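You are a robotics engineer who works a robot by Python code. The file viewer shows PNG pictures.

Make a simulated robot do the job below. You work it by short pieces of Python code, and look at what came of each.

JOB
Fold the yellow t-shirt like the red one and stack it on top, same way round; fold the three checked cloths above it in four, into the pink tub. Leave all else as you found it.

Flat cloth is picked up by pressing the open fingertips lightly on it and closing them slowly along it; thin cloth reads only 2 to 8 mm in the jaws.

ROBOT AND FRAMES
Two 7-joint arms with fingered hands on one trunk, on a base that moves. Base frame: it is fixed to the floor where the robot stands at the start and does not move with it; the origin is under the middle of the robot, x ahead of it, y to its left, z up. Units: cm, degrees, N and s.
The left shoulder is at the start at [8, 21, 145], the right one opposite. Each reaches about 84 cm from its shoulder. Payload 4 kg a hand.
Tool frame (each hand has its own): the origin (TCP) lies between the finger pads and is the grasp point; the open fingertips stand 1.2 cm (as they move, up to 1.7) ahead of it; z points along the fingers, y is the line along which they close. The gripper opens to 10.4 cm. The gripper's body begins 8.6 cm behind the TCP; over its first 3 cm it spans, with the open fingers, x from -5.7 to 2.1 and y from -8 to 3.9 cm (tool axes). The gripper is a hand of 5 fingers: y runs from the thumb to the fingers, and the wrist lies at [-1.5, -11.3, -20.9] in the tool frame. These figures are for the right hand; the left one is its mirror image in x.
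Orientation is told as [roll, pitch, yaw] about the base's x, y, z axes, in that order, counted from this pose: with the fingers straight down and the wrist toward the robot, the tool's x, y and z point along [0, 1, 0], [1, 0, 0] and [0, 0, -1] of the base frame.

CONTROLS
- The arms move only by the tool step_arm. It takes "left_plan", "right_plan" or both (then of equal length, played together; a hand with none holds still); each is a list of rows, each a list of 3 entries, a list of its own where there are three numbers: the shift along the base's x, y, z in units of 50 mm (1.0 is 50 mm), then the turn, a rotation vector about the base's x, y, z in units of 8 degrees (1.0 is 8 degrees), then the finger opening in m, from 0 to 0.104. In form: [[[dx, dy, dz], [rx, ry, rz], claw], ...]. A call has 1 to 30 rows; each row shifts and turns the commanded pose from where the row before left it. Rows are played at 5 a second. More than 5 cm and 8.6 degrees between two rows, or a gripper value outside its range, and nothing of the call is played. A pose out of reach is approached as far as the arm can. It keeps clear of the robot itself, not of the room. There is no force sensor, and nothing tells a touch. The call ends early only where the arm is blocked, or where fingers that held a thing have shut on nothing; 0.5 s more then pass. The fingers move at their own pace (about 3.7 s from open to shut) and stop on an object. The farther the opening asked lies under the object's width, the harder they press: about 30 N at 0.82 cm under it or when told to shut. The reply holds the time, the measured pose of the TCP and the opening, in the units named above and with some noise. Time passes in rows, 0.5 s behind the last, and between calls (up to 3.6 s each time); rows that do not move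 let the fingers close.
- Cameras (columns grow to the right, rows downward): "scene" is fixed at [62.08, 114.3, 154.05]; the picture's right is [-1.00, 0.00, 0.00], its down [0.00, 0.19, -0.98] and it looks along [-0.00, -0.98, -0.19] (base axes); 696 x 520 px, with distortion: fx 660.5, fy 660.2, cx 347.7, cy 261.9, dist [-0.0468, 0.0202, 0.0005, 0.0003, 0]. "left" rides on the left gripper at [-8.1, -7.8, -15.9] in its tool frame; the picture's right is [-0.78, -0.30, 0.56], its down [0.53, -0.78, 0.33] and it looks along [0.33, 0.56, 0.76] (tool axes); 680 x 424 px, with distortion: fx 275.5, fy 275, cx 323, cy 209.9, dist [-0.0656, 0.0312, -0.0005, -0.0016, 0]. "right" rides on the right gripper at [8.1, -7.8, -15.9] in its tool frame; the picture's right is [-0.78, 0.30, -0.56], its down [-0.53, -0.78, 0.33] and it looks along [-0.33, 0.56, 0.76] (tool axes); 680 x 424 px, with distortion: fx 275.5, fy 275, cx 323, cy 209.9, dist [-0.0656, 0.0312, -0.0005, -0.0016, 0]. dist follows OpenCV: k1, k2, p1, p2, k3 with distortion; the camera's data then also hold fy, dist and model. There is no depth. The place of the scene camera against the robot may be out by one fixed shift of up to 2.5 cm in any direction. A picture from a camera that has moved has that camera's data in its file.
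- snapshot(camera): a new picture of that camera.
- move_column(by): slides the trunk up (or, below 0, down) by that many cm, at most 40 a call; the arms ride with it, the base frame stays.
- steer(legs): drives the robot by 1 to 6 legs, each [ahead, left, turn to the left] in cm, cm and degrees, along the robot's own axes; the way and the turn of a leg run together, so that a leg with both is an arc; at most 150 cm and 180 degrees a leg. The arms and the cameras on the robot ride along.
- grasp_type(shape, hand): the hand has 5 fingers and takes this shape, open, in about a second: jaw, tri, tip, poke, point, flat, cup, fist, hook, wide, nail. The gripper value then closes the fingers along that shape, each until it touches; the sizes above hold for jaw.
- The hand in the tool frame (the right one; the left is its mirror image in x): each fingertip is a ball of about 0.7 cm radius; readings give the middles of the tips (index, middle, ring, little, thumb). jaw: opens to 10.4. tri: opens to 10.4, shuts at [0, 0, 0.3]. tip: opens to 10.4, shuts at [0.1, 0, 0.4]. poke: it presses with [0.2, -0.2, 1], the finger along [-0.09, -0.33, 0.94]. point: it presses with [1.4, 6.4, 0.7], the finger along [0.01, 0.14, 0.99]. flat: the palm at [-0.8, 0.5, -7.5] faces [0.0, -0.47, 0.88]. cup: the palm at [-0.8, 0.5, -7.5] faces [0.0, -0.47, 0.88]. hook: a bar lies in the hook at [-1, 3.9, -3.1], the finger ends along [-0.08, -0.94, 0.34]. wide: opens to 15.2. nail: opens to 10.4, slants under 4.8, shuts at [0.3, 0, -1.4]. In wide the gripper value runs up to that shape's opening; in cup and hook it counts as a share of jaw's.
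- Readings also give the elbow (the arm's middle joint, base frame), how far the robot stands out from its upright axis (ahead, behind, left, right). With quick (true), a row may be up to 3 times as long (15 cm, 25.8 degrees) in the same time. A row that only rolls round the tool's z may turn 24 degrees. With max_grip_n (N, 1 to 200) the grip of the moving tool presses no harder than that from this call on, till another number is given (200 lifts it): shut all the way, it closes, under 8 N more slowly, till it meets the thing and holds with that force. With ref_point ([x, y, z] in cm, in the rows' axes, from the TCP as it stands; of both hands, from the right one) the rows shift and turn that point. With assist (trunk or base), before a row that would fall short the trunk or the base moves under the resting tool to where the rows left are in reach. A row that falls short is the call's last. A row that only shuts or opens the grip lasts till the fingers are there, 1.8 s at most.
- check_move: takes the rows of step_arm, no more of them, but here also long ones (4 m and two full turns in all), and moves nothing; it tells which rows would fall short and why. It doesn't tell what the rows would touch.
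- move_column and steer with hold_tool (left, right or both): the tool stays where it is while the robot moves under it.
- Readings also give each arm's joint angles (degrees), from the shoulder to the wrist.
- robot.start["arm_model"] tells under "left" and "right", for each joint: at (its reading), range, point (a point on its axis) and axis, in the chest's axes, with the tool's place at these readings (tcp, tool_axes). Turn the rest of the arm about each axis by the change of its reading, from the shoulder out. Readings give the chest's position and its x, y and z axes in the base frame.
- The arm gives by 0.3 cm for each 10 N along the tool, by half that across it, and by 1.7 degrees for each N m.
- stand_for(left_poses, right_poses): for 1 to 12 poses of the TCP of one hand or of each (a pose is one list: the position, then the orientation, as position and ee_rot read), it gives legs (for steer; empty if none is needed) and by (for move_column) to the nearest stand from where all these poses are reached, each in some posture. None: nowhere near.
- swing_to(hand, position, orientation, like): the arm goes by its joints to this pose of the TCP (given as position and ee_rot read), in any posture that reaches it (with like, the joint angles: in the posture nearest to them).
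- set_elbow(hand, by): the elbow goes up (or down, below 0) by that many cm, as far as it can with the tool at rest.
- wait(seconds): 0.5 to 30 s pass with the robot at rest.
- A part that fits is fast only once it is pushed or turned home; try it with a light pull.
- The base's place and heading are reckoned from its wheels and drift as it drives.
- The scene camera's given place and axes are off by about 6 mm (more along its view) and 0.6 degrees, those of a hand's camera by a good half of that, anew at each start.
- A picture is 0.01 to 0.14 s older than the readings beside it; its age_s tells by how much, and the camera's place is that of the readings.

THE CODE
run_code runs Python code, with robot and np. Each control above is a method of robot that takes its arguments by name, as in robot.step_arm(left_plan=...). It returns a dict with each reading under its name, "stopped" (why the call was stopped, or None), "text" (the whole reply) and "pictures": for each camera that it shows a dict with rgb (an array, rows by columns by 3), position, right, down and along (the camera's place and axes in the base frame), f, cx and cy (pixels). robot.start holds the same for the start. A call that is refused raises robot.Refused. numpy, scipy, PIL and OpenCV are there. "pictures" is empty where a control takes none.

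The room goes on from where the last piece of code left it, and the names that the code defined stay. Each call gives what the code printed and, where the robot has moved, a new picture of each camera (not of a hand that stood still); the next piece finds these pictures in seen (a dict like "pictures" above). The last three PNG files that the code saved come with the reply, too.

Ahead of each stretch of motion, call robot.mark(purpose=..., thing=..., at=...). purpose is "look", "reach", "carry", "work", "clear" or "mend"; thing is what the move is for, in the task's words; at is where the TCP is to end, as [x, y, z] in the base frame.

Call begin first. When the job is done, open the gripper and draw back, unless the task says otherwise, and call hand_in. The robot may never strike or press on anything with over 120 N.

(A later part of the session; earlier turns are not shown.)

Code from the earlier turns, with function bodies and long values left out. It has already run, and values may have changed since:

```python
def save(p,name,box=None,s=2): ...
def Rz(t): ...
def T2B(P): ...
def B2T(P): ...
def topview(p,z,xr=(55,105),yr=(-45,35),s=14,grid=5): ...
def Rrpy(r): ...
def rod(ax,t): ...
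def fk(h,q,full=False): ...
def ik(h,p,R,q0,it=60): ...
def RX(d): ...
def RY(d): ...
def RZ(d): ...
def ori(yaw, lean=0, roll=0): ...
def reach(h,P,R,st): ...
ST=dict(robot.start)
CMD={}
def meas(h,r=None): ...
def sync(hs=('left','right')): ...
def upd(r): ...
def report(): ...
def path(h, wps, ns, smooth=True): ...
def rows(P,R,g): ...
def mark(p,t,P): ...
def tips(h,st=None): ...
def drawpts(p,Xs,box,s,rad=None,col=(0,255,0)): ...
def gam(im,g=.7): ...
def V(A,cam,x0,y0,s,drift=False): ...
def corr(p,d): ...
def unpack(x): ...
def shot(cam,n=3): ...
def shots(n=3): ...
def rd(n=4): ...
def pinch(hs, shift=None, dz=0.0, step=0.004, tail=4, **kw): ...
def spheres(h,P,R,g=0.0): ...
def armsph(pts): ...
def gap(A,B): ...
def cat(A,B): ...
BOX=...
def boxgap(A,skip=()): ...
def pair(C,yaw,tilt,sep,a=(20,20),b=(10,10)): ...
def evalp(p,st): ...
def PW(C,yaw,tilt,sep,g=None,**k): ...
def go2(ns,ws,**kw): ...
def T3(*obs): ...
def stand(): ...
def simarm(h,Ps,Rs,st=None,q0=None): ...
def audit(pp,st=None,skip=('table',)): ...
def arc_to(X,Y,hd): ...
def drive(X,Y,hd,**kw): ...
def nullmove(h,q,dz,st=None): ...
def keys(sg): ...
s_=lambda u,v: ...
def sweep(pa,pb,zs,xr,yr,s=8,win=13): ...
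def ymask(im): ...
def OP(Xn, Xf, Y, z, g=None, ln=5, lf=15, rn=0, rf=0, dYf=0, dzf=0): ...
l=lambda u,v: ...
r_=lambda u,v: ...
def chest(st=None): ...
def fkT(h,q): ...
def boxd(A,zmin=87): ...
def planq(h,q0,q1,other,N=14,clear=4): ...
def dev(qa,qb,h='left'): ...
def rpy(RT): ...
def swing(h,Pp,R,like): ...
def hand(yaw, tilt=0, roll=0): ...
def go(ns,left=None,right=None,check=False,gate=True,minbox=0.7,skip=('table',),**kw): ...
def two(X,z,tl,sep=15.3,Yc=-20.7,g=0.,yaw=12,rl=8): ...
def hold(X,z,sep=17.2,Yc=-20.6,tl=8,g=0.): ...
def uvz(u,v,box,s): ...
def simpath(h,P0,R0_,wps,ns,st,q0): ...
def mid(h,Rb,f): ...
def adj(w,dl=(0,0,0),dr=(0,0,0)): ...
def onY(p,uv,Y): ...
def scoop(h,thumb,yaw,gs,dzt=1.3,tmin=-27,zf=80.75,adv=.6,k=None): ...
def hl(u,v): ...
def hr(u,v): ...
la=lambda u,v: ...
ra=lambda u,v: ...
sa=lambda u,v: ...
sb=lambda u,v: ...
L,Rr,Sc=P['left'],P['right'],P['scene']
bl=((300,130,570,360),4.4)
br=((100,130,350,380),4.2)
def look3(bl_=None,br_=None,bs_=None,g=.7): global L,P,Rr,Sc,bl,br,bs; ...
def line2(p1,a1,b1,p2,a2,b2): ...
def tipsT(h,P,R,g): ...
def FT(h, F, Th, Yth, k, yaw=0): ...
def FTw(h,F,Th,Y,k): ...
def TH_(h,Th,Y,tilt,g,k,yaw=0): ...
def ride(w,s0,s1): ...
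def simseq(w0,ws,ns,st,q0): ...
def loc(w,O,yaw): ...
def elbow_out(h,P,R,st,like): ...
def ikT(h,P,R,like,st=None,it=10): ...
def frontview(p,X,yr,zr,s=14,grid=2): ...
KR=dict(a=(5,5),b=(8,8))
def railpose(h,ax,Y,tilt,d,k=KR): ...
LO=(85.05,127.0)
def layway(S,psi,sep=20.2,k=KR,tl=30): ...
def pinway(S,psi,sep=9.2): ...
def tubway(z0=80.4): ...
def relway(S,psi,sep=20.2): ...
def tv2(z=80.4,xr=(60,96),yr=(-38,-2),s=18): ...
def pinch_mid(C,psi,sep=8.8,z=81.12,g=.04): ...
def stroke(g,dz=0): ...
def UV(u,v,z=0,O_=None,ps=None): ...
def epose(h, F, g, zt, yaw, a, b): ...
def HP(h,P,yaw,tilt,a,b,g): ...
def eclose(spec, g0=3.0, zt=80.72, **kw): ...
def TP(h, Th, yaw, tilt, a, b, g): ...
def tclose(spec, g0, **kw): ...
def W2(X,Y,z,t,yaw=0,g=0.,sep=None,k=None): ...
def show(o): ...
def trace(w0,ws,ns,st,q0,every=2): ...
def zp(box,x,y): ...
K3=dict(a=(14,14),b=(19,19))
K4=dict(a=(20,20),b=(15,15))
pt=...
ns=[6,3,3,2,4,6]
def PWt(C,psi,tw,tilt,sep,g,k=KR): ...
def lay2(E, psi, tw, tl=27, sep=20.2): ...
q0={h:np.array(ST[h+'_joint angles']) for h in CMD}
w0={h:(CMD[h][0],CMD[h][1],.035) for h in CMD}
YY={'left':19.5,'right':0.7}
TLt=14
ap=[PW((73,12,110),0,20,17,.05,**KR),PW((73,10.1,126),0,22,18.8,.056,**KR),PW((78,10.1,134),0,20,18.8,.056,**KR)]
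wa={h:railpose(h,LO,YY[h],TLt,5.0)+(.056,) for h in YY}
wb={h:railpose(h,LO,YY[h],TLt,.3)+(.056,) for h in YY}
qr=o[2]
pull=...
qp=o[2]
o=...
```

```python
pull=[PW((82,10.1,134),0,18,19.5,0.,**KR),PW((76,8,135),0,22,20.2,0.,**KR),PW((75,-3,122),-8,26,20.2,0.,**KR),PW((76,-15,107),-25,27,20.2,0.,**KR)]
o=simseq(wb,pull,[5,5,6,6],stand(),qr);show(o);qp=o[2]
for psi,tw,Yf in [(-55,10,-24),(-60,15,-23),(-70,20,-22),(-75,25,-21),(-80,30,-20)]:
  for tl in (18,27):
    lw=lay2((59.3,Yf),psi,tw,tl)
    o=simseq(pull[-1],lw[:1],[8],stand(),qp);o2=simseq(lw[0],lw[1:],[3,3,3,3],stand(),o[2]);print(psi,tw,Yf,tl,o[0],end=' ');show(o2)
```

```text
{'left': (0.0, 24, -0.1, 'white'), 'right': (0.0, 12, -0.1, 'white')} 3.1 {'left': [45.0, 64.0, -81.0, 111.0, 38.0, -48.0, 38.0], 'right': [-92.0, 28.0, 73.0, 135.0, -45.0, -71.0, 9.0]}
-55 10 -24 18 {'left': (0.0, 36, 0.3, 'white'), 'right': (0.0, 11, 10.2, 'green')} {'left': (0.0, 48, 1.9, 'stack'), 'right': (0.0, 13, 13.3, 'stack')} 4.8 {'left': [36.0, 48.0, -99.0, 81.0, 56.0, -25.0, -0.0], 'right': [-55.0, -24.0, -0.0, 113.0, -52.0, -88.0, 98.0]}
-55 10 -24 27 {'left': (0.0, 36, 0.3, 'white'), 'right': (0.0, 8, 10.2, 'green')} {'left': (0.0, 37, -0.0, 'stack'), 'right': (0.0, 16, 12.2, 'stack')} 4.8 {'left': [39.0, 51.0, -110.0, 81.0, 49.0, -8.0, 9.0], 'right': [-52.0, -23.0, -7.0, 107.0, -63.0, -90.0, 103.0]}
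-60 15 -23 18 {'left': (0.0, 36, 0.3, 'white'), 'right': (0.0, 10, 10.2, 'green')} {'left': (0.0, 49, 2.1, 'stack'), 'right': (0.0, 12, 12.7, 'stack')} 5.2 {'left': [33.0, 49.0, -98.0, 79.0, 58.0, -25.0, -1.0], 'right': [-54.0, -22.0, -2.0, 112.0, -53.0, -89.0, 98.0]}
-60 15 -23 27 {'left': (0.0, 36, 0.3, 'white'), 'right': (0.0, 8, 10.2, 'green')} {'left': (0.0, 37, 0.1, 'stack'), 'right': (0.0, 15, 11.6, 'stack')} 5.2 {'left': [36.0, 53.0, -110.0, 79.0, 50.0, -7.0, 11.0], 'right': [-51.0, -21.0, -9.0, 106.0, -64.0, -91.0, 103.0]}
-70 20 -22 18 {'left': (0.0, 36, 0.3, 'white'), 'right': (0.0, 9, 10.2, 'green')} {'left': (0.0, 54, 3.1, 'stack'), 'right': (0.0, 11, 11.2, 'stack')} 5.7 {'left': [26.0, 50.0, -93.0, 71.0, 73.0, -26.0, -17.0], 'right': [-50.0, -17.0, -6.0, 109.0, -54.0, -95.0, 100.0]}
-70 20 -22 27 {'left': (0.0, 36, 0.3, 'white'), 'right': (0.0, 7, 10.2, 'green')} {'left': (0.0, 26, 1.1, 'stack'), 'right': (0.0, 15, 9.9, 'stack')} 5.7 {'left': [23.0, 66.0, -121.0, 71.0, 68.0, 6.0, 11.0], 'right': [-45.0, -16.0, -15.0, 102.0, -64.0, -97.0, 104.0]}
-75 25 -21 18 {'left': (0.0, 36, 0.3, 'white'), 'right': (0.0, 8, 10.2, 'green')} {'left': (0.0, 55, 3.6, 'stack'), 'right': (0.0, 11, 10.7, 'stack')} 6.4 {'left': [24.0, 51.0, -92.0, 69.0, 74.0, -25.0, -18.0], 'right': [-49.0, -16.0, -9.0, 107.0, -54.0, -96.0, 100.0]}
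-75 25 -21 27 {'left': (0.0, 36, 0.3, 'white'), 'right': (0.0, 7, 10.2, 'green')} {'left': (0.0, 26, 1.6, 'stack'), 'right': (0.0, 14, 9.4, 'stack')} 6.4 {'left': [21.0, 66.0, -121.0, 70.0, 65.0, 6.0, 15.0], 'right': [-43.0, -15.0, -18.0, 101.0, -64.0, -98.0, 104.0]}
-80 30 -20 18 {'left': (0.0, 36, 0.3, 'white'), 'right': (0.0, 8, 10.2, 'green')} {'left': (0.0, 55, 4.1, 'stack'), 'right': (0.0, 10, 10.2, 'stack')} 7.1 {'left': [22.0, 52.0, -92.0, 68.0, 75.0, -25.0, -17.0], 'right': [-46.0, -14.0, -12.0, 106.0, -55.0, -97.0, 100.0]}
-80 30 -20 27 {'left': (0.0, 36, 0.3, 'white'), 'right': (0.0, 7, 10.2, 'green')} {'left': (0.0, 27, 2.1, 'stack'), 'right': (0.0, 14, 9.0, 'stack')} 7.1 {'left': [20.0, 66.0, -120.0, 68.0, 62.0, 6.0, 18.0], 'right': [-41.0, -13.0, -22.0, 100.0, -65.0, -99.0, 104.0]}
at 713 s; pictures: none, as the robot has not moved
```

```python
ap=[PW((74,12.5,108),0,20,16.5,.05,**KR),PW((73.5,10.5,124),0,22,18.8,.056,**KR),PW((78,10.1,132.8),0,20,18.8,.056,**KR)]
ns=[7,6,4,4]
show(simseq(w0,ap+[wa],ns,stand(),q0))
mark('reach','white checked cloth',(84.9,10.1,127.6))
r=go2(ns,ap+[wa])
look3(((100,60,680,424),1.7),((0,60,580,424),1.7),((170,170,370,340),5))
```

```text
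{'left': (0.0, 20, 4.4, 'white'), 'right': (0.0, 13, 4.4, 'white')} 0.8 {'left': [54.0, 99.0, -44.0, 80.0, 78.0, -86.0, 21.0], 'right': [-57.0, 94.0, 33.0, 65.0, -56.0, -91.0, 3.0]}
t 717.5 stopped None base [27.1 -8.8] 0.3 chest z 124.07
left [ 83.7   19.65 132.25] err [-0.07  0.15  0.11] [-0.1  0.   0.1] w 5.51 elbow [ 55.  35. 124.] q [ 47.  94. -33.  81.  67. -96.  19.]
right [ 83.74   0.66 132.24] err [-0.02 -0.04  0.1 ] [-0.3 -0.1 -0. ] w 5.46 elbow [ 55.  -8. 122.] q [ -47.   90.   15.   66.  -37. -100.   11.]
at 718 s; pictures: scene, right, left, l.png, r.png, s.png
```

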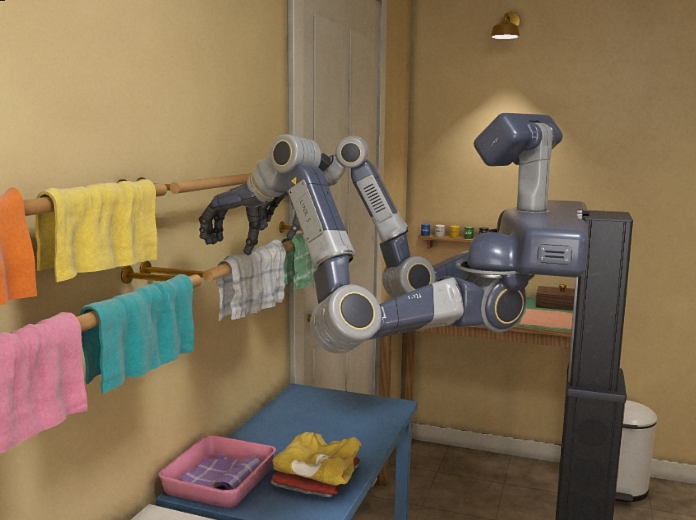

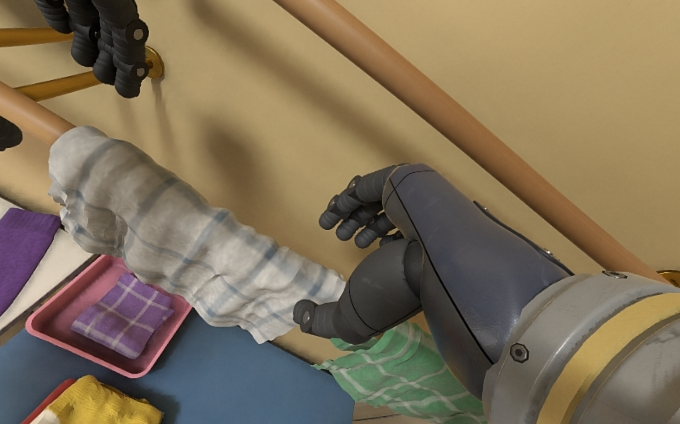

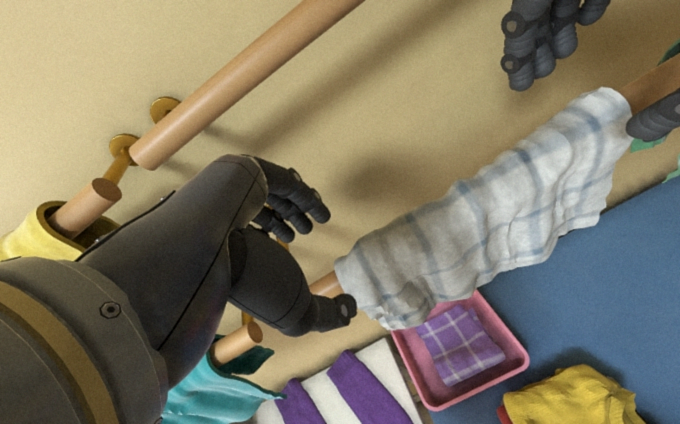

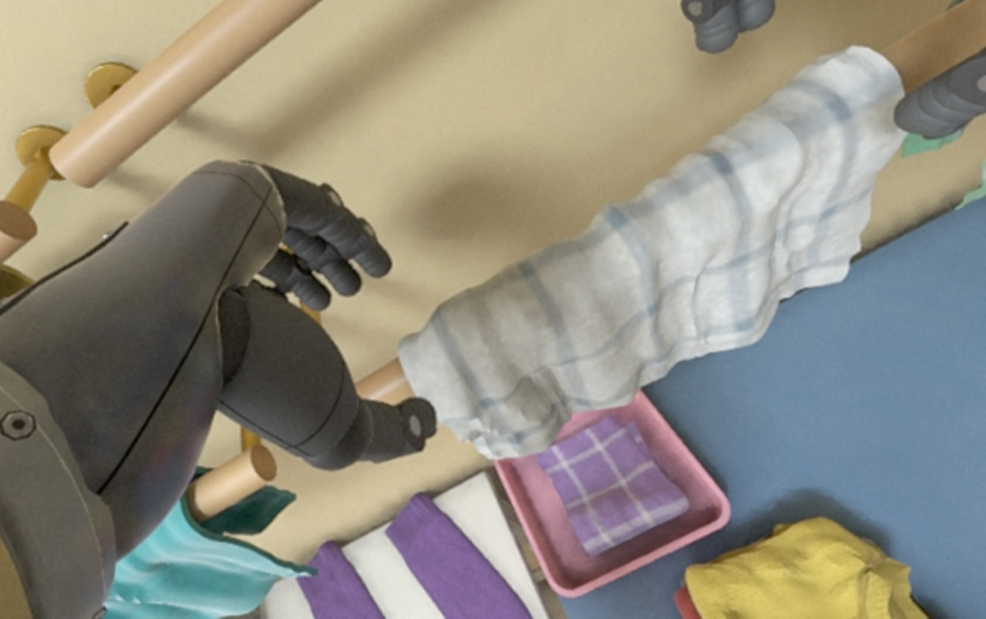

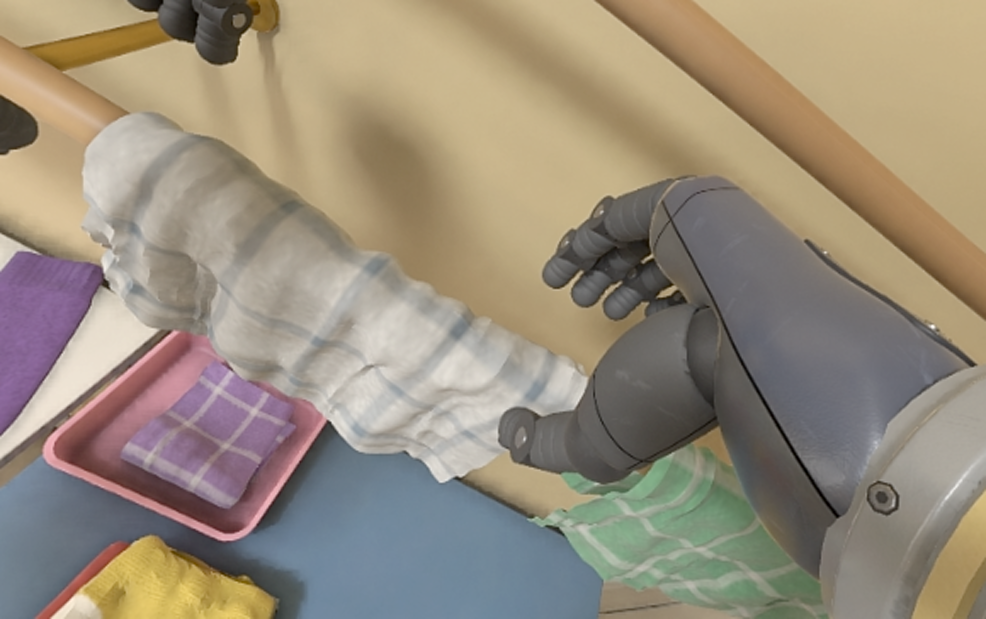

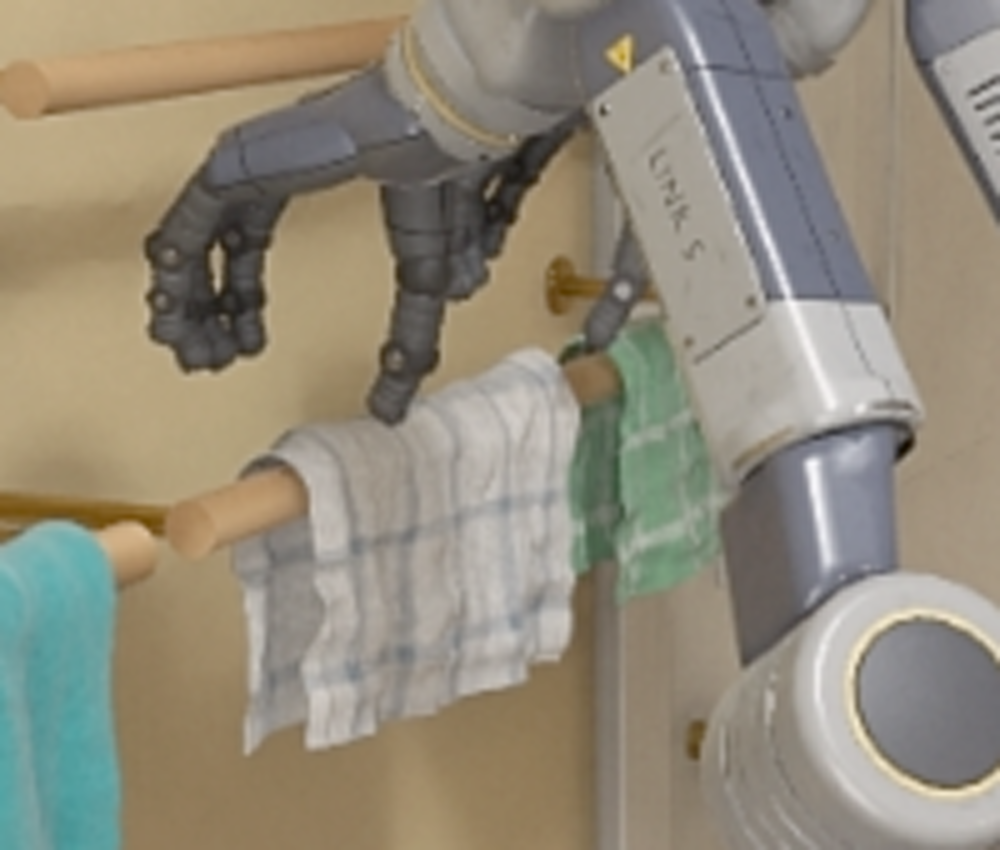

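```python
save(gam(np.vstack([topview(p,127.6,(80,96),(-8,34),26,2) for p in (L,Rr)]),.8),'tv.png',None,1)
print(T3((L,zp(bl,525,268)),(Rr,zp(br,290,207))),T3((L,zp(bl,612,212)),(Rr,zp(br,378,262))),T3((L,zp(bl,712,157)),(Rr,zp(br,466,322))),T3((L,zp(bl,803,88)),(Rr,zp(br,553,362))))
```

```text
(array([ 85. ,  13.2, 129.1]), [0.01, 0.01]) (array([ 85. ,   8.7, 129.2]), [0.03, 0.03]) (array([ 85.2,   3.8, 128.6]), [0.02, 0.02]) (array([ 86.1,  -1.4, 128.3]), [0.1, 0.1])
at 718 s; pictures: tv.png
```

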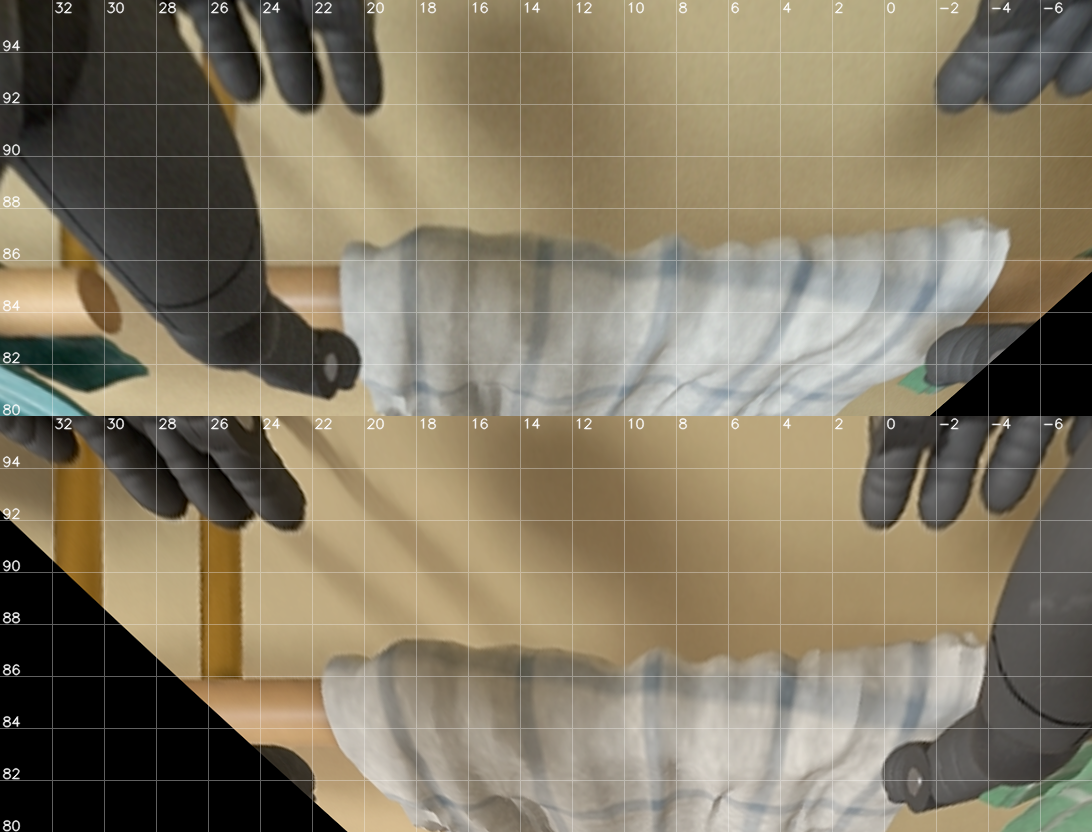

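```python
YY={'left':17.7,'right':-0.6};TL={'left':12,'right':12}
SK=('table','white','rail')
wb={h:railpose(h,LO,YY[h],TL[h],2.6)+(.056,) for h in YY}
wc={h:railpose(h,LO,YY[h],TL[h],.3)+(.052,) for h in YY}
mark('reach','white checked cloth',(84.9,8.5,127.6))
go2([3,3,7,2],[wb,wc,{h:(None,None,.02) for h in YY},{h:(None,None,0.) for h in YY}],skip=SK,max_grip_n=9)
for h in YY:
    t=B2T(tips(h));print(h,t.round(2).tolist(),np.hypot(t[:,0]-LO[0],t[:,2]-LO[1]).round(2))
look3(((200,60,680,400),2),((0,60,480,400),2),((170,200,340,340),6))
```

```text
t 722.7 stopped None base [27.1 -8.8] 0.3 chest z 124.01
left [ 84.88  17.81 127.9 ] err [-0.05  0.11  0.31] [-0.1 -0.   0.1] w 2.29 elbow [ 55.  34. 122.] q [ 46.  89. -38.  84.  65. -93.  21.]
right [ 84.84  -0.66 127.77] err [-0.08 -0.06  0.18] [-0.3 -0.2  0.1] w 2.42 elbow [ 56.  -8. 119.] q [-46.  84.  17.  70. -35. -99.   9.]
left [[86.59, 17.01, 127.97], [86.79, 18.75, 127.9], [86.69, 20.45, 127.8], [86.68, 22.08, 128.98], [83.4, 17.81, 127.34]] [1.82 1.96 1.83 2.57 1.69]
right [[86.83, 0.16, 127.97], [86.98, -1.53, 127.74], [86.72, -3.3, 127.67], [86.68, -4.9, 128.84], [83.3, -0.69, 127.26]] [2.03 2.07 1.8  2.46 1.76]
at 723 s; pictures: scene, right, left, l.png, r.png, s.png
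```

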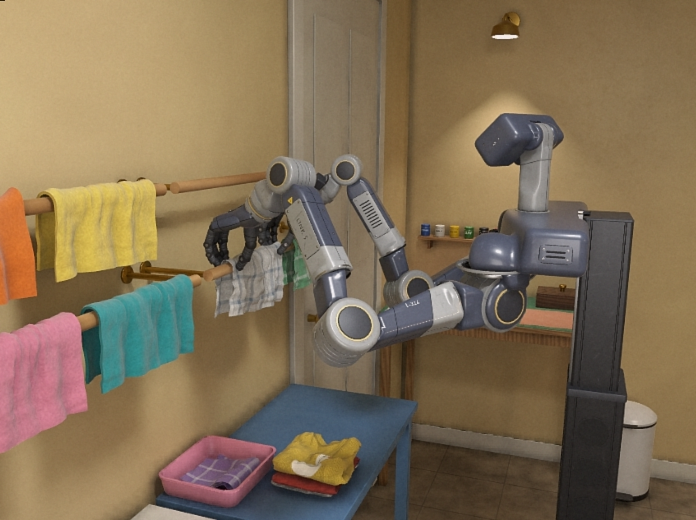

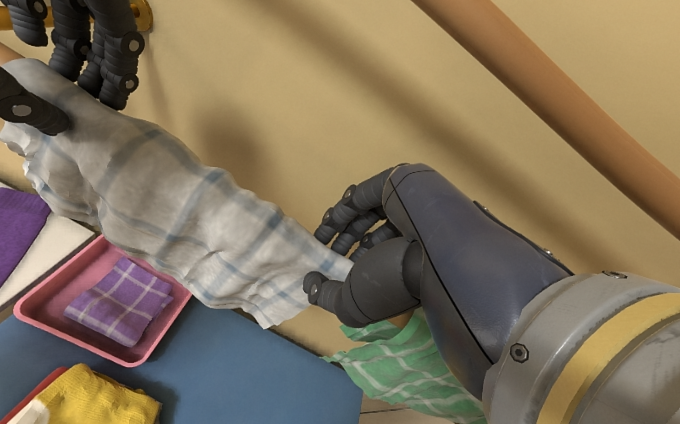

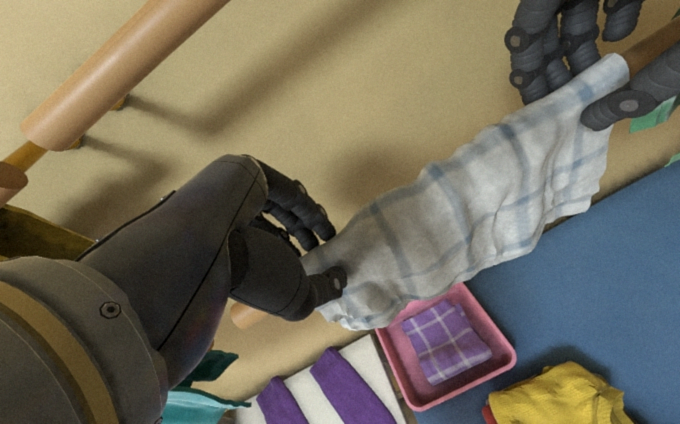

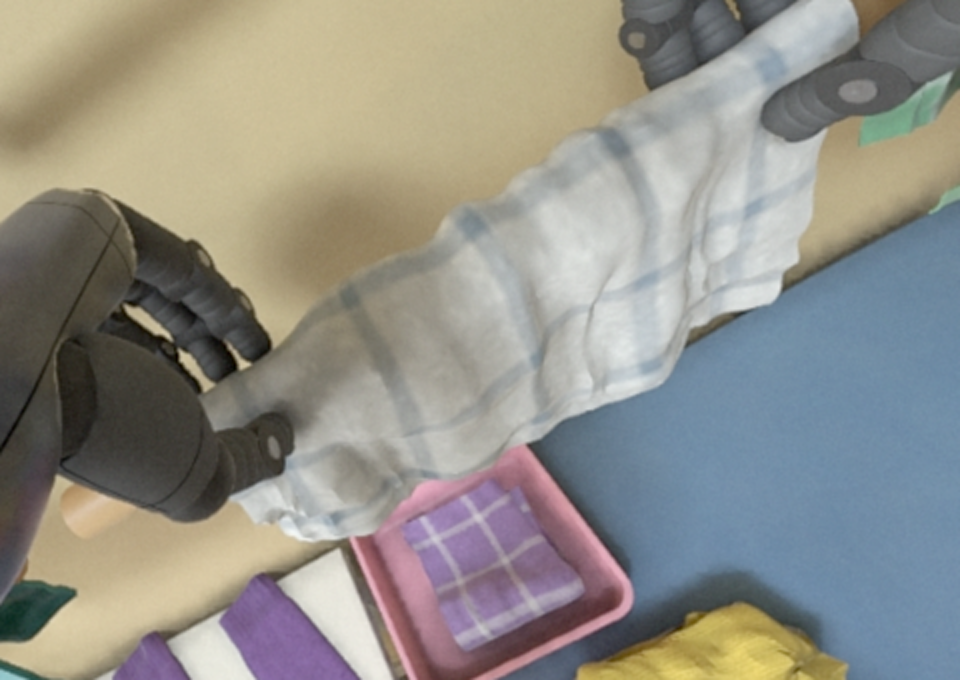

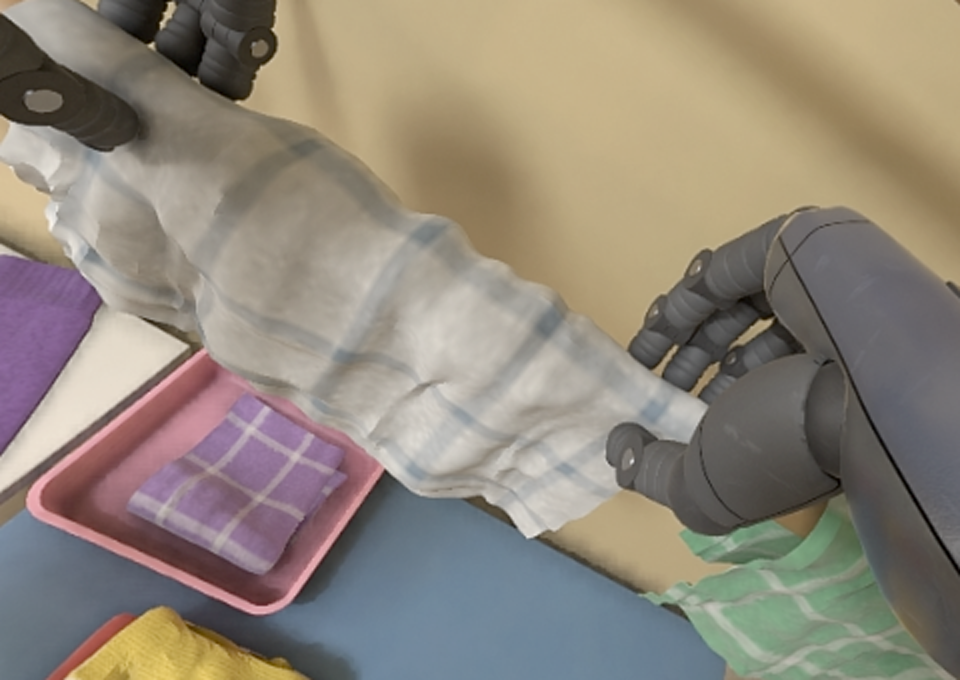

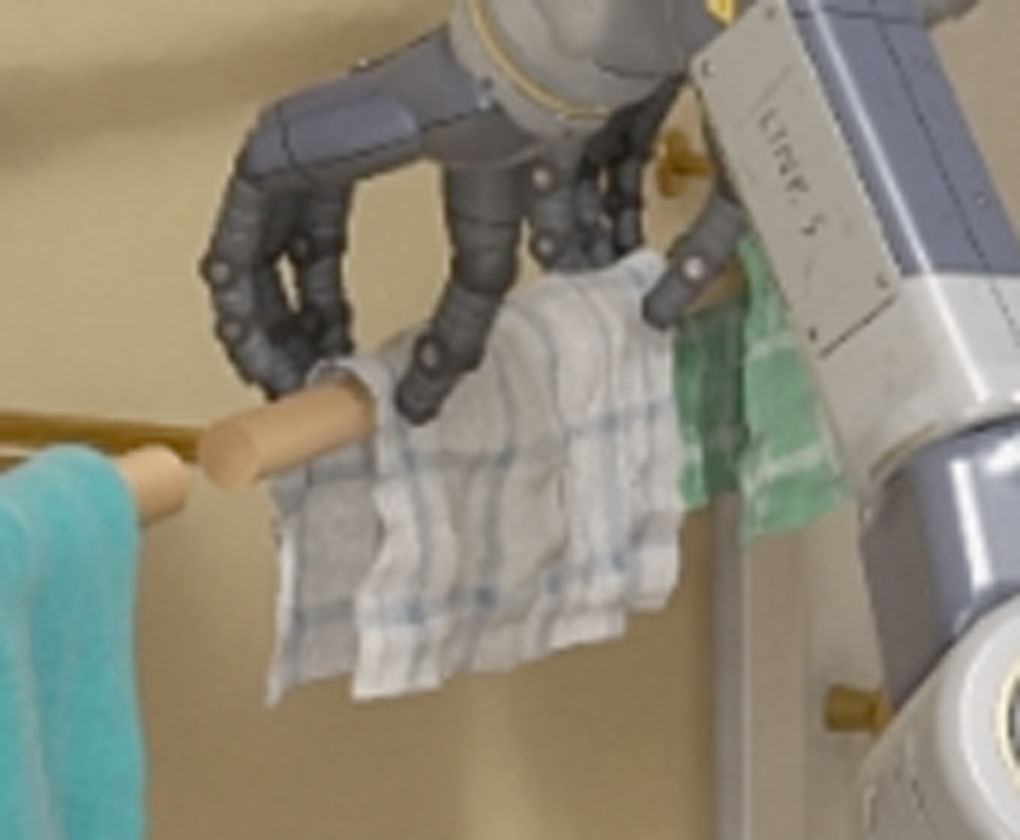

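```python
ds=[.9,1.35,1.6,1.85,2.5];ns=[3,4,4,3,3]
ws=[{h:railpose(h,LO,YY[h],TL[h],d)+(0.,) for h in YY} for d in ds]
mark('work','white checked cloth',(84.5,8.5,129.8))
try: go2(ns,ws,skip=SK,max_grip_n=9)
except RuntimeError as e: print('ERR',e);sync()
for h in YY:
    t=B2T(tips(h));print(h,t.round(2).tolist(),np.hypot(t[:,0]-LO[0],t[:,2]-LO[1]).round(2))
look3()
```

```text
t 726.8 stopped None base [27.1 -8.8] 0.3 chest z 124.0
left [ 84.54  17.85 129.82] err [0.07 0.15 0.08] [0.  0.  0.1] w 0.7 elbow [ 55.  34. 123.] q [ 45.  92. -36.  82.  66. -95.  21.]
right [ 84.51  -0.62 129.79] err [ 0.04 -0.02  0.05] [-0.3 -0.1  0.1] w 0.55 elbow [ 56.  -8. 121.] q [ -45.   87.   16.   68.  -36. -100.    9.]
left [[85.5, 17.21, 129.8], [85.68, 18.81, 129.63], [85.49, 20.56, 129.67], [85.5, 22.19, 130.71], [84.12, 17.8, 129.68]] [2.84 2.71 2.71 3.74 2.84]
right [[85.49, -0.02, 129.62], [85.59, -1.53, 129.58], [85.74, -3.33, 129.68], [85.48, -4.94, 130.66], [84.23, -0.59, 129.66]] [2.66 2.64 2.76 3.68 2.79]
at 728 s; pictures: scene, right, left, l.png, r.png, s.png
```

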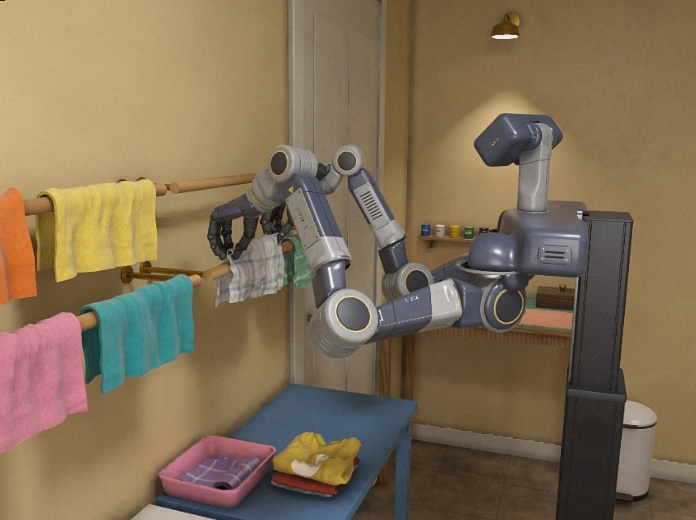

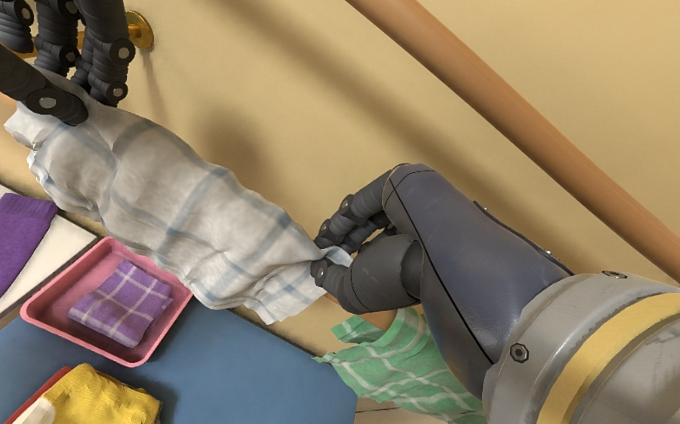

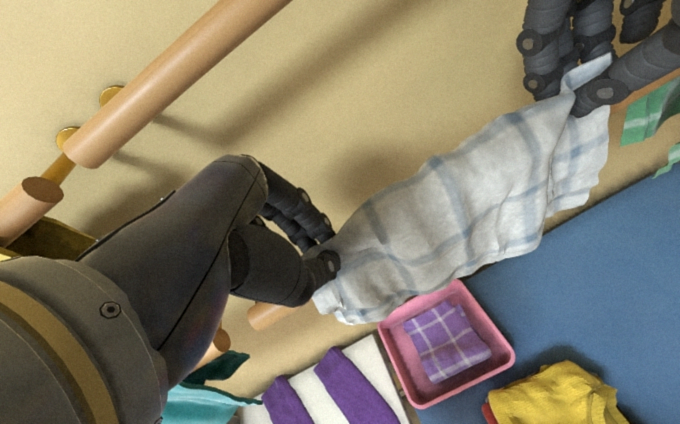

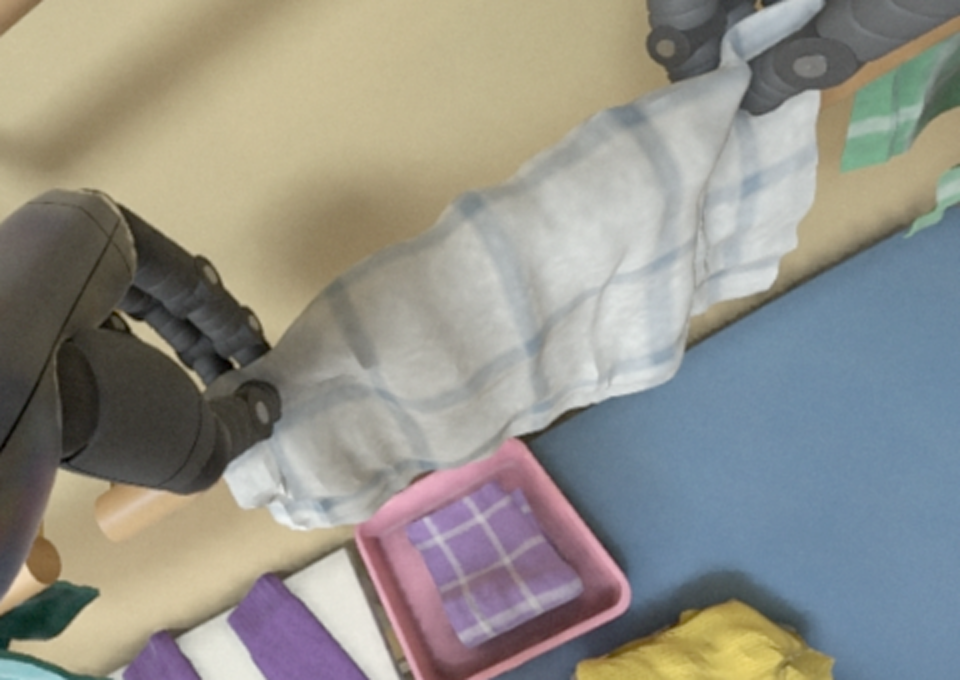

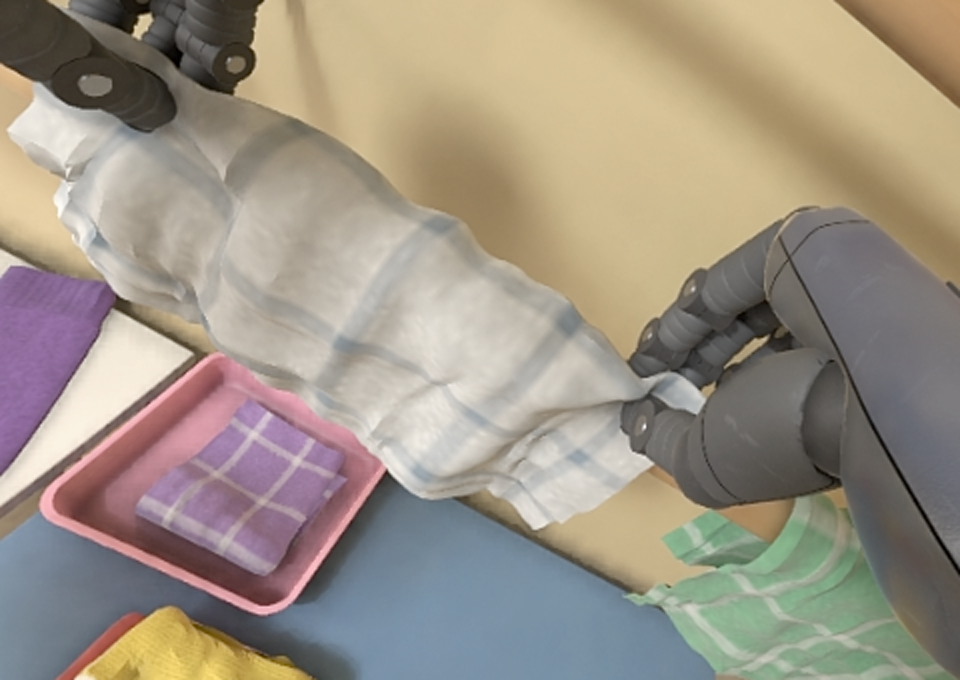

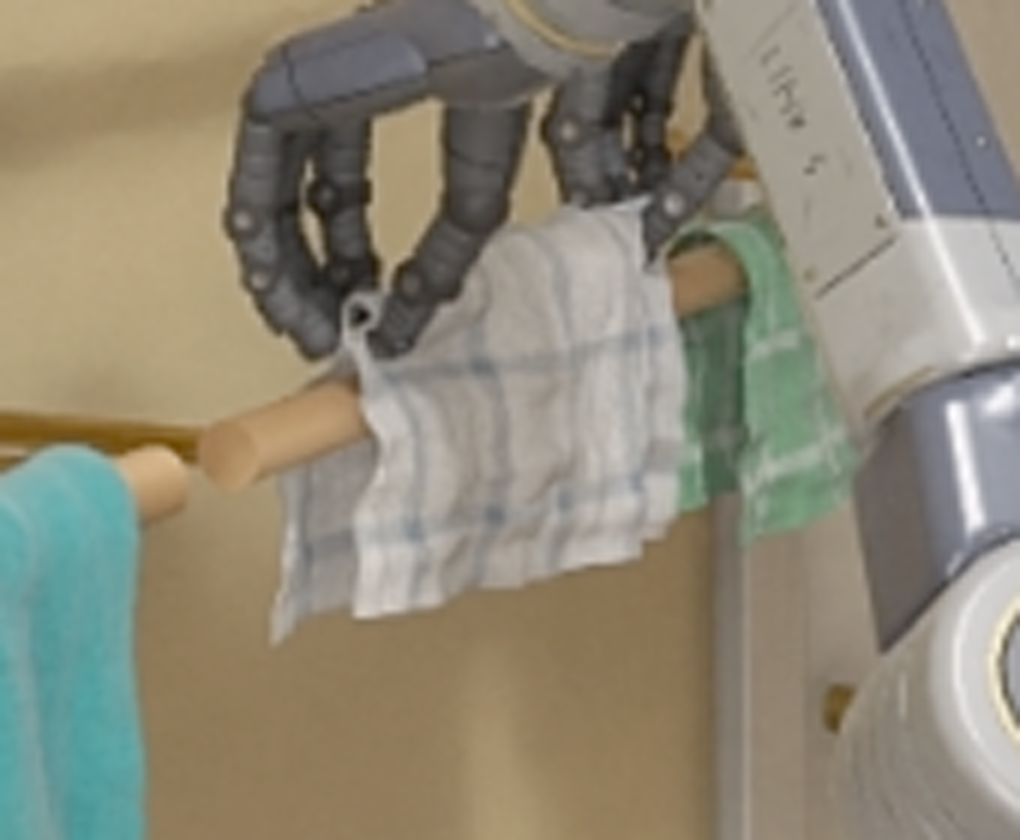

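```python
SP=19.4
pull=[PW((82.3,8.5,134.2),0,17,18.9,0.,**KR),PW((75.5,7.5,136),0,22,SP,0.,**KR),PW((74.5,0,124),-5,24,SP,0.,**KR),PW((75,-11,111),-18,24,SP,0.,**KR)]
ns=[6,6,7,7]
BOX.pop('white',None)
q0={h:np.array(ST[h+'_joint angles']) for h in CMD};w0={h:(CMD[h][0],CMD[h][1],0.) for h in CMD}
show(simseq(w0,pull,ns,stand(),q0))
mark('carry','white checked cloth',(75,-11,111))
r=go2(ns,pull,max_grip_n=12,skip=('table','rail'))
look3(((200,60,680,424),2),((0,60,480,424),2),((230,250,430,440),5))
```

```text
{'left': (0.0, 22, 3.2, 'rail'), 'right': (0.0, 14, 3.2, 'rail')} 2.6 {'left': [49.0, 71.0, -76.0, 118.0, 43.0, -60.0, 45.0], 'right': [-82.0, 46.0, 60.0, 133.0, -49.0, -78.0, -8.0]}
t 733.4 stopped None base [27.1 -8.8] 0.3 chest z 124.08
left [ 78.05  -1.65 111.13] err [0.06 0.12 0.13] [-0.2  0.4  0.2] w 0.47 elbow [ 52.  30. 107.] q [ 44.  56. -63. 119.  40. -71.  32.]
right [ 72.   -20.23 111.07] err [ 0.   -0.01  0.07] [-0.2  0.1  0. ] w 0.42 elbow [ 39. -15.  99.] q [-69.  35.  43. 133. -44. -88.   2.]
at 734 s; pictures: scene, right, left, l.png, r.png, s.png
```

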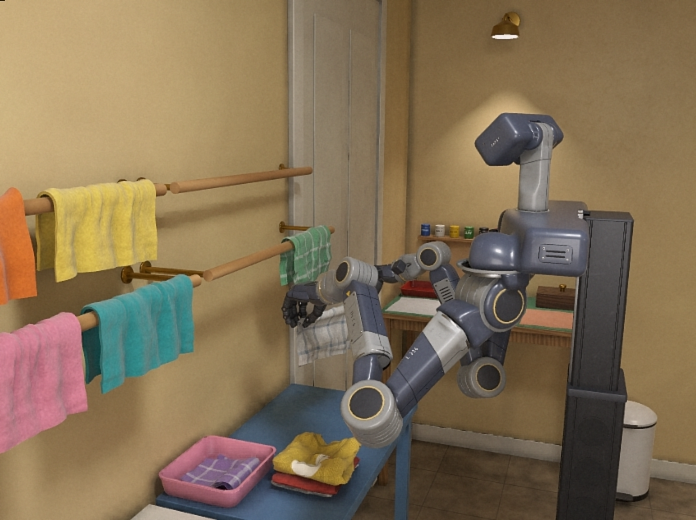

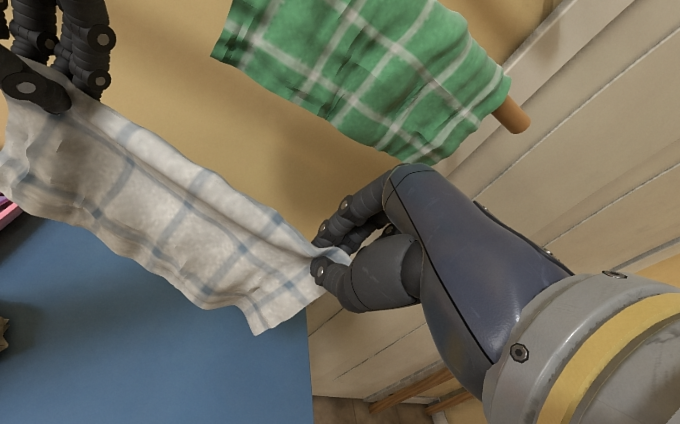

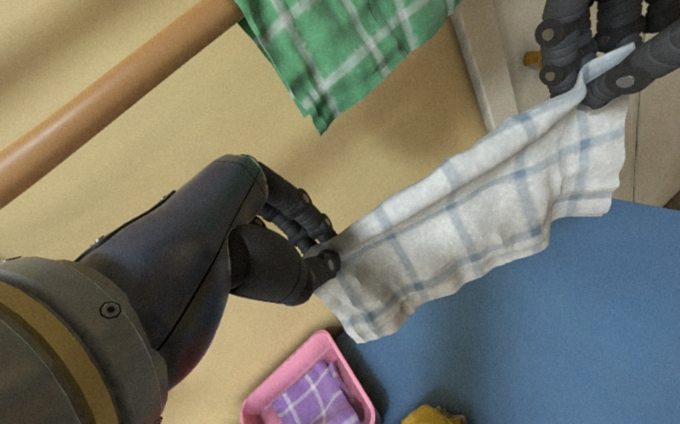

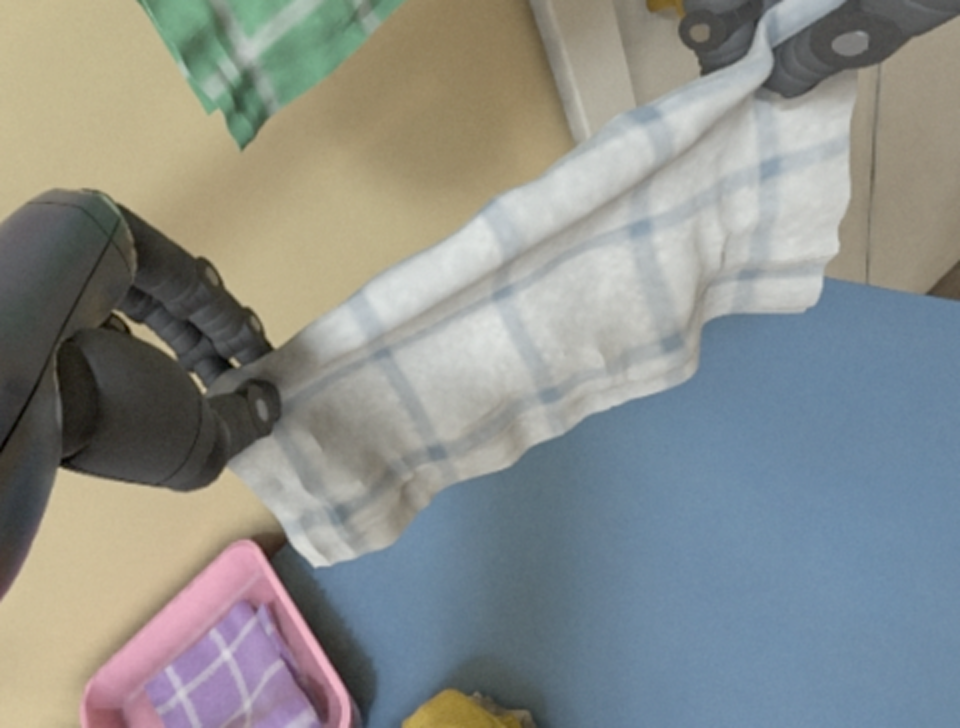

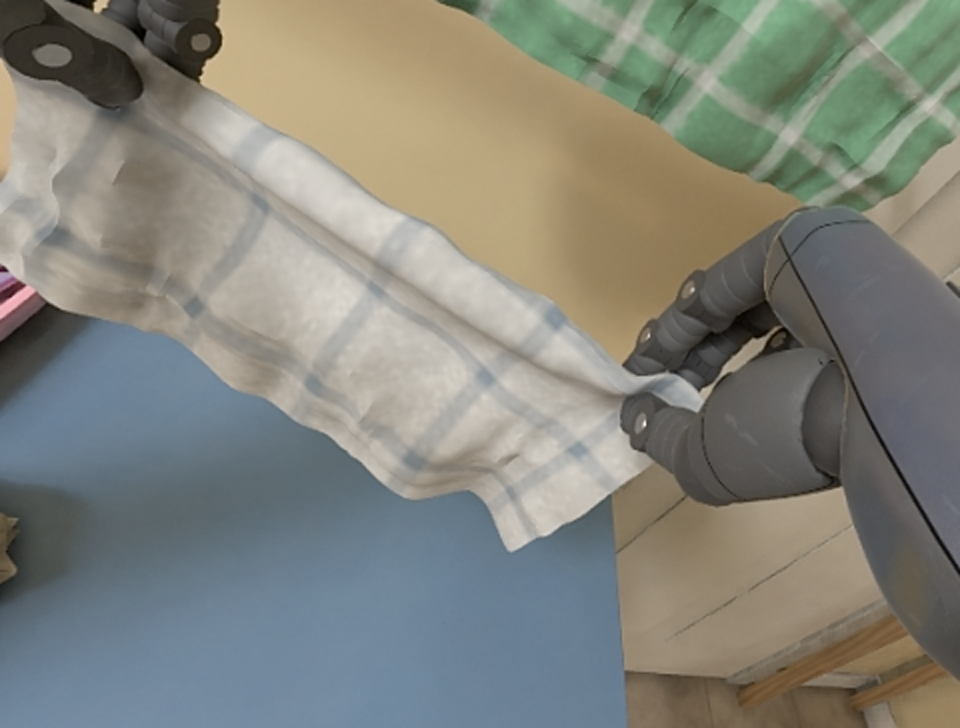

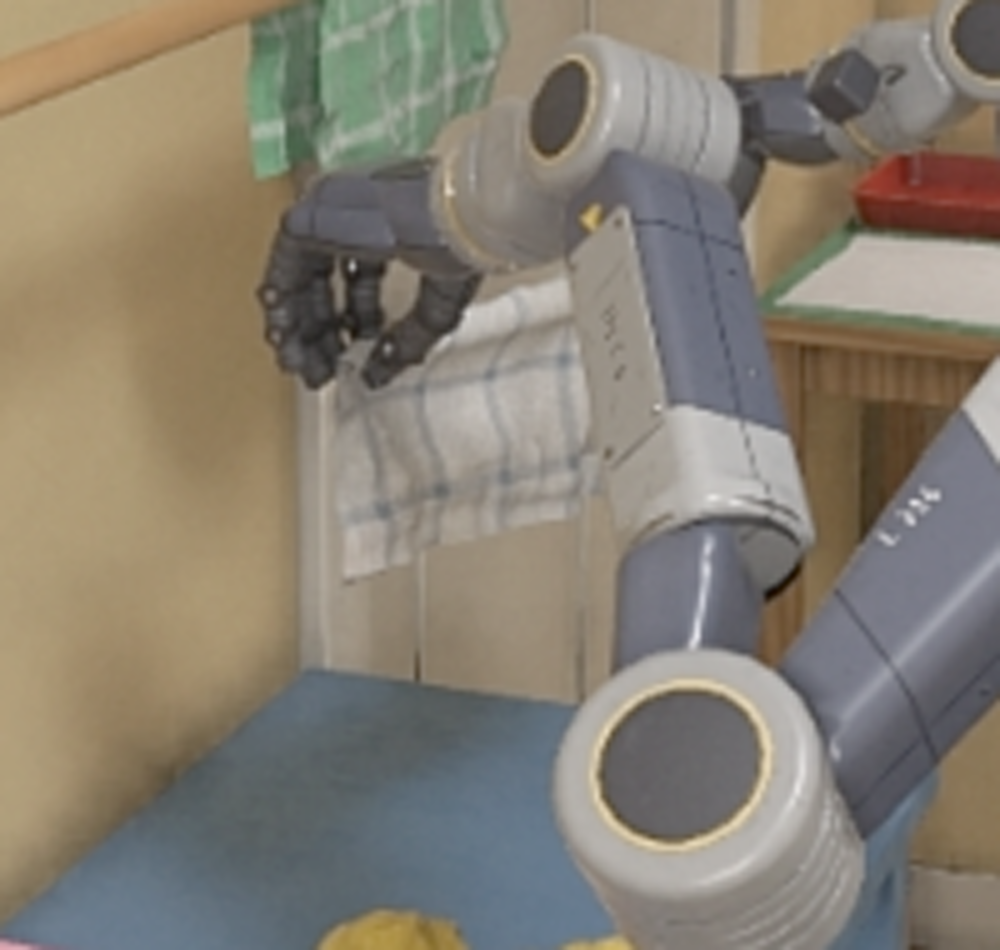

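```python
def lay3(E,psi,tw,tl=20,sep=19.4):
    u=RZ(psi)@[1,0,0];C=np.array([E[0],E[1],0.])+RZ(psi)@[0,sep/2,0]
    return [PWt(C+u*d+[0,0,z],psi,tw,t,sep,0.) for d,z,t in [(12,95.5,tl+2),(11.8,91.8,tl+2),(9,89.8,tl+2),(5.7,87,tl+1),(2.3,83.8,tl),(0,81.9,tl-3)]]
def PE(E,psi,tw,tl,z,g,du=0,sep=19.4):
    C=np.array([E[0],E[1],z])+RZ(psi)@[du,sep/2,0];return PWt(C,psi,tw,tl,sep,g)
q0={h:np.array(ST[h+'_joint angles']) for h in CMD};w0={h:(CMD[h][0],CMD[h][1],0.) for h in CMD}
for psi,tw,Yf,Y2,tw2 in [(-70,(10,20),-24,-19.3,(20,30)),(-75,(15,22),-24,-21,(20,28)),(-82,(20,27),-24,-23,(20,28)),(-75,(5,20),-25,-22,(10,25))]:
    lw=lay3((60.0,Yf),psi,tw)
    o=simseq(w0,lw[:1],[10],stand(),q0);o2=simseq(lw[0],lw[1:]+[PE((59.5,Y2),-85,tw2,15,81.9,0.)],[2,3,3,3,3,4],stand(),o[2]);print(psi,tw,Yf,o[0],end=' ');show(o2)
```

```text
-70 (10, 20) -24 {'left': (0.0, 29, 1.8, 'green'), 'right': (0.0, 9, 8.7, 'green')} {'left': (0.0, 53, 2.3, 'green'), 'right': (0.0, 13, 9.0, 'stack')} 6.5 {'left': [14.0, 45.0, -69.0, 57.0, 87.0, -44.0, -53.0], 'right': [-41.0, -10.0, -18.0, 103.0, -56.0, -102.0, 103.0]}
-75 (15, 22) -24 {'left': (0.0, 29, 1.6, 'green'), 'right': (0.0, 9, 8.7, 'green')} {'left': (0.0, 51, 2.6, 'green'), 'right': (0.0, 13, 9.5, 'stack')} 6.1 {'left': [11.0, 45.0, -68.0, 56.0, 87.0, -42.0, -52.0], 'right': [-37.0, -12.0, -19.0, 104.0, -57.0, -101.0, 102.0]}
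-82 (20, 27) -24 {'left': (0.0, 29, 1.6, 'green'), 'right': (0.0, 8, 8.7, 'green')} {'left': (0.0, 47, 2.9, 'green'), 'right': (0.0, 12, 10.6, 'stack')} 6.6 {'left': [6.0, 46.0, -67.0, 54.0, 86.0, -41.0, -51.0], 'right': [-32.0, -15.0, -20.0, 106.0, -58.0, -96.0, 100.0]}
-75 (5, 20) -25 {'left': (0.0, 29, 0.7, 'green'), 'right': (0.0, 9, 8.7, 'green')} {'left': (0.0, 39, 0.7, 'green'), 'right': (0.0, 13, 9.6, 'stack')} 7.6 {'left': [2.0, 48.0, -58.0, 45.0, 92.0, -53.0, -67.0], 'right': [-35.0, -12.0, -19.0, 104.0, -56.0, -102.0, 103.0]}
at 734 s; pictures: none, as the robot has not moved
```

```python
psi=-80;tw=(19,25);E=(59.5,-23)
lw=lay3(E,psi,tw)
mid0=PWt((74,-24,102),-48,(8,10),22,SP,0.)
ns=[6,6,2,3,3,3,3]
show(simseq(w0,[mid0]+lw,ns,stand(),q0))
mark('carry','white checked cloth',(69,-21.3,81.9))
r=go2(ns[:2],[mid0,lw[0]])
look3(((200,60,680,424),2),((0,60,480,424),2),((250,330,440,470),5))
```

```text
{'left': (0.0, 29, 1.4, 'green'), 'right': (0.0, 7, 8.7, 'green')} 3.7 {'left': [13.0, 43.0, -70.0, 60.0, 83.0, -38.0, -47.0], 'right': [-36.0, -16.0, -17.0, 106.0, -59.0, -96.0, 101.0]}
t 736.9 stopped None base [27.1 -8.8] 0.3 chest z 124.12
left [ 80.68 -31.48  95.65] err [-0.01 -0.03  0.15] [ 0.   0.5 -0. ] w 0.47 elbow [ 61.  13. 109.] q [ -3.  61. -69.  59.  80. -35. -23.]
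right [ 61.6  -35.02  95.62] err [ 0.02 -0.2   0.12] [-0.1  0.3 -0.1] w 0.44 elbow [ 30. -45.  99.] q [ -74.  -29.   32.  135.  -47. -104.   82.]
at 738 s; pictures: scene, right, left, l.png, r.png, s.png
```

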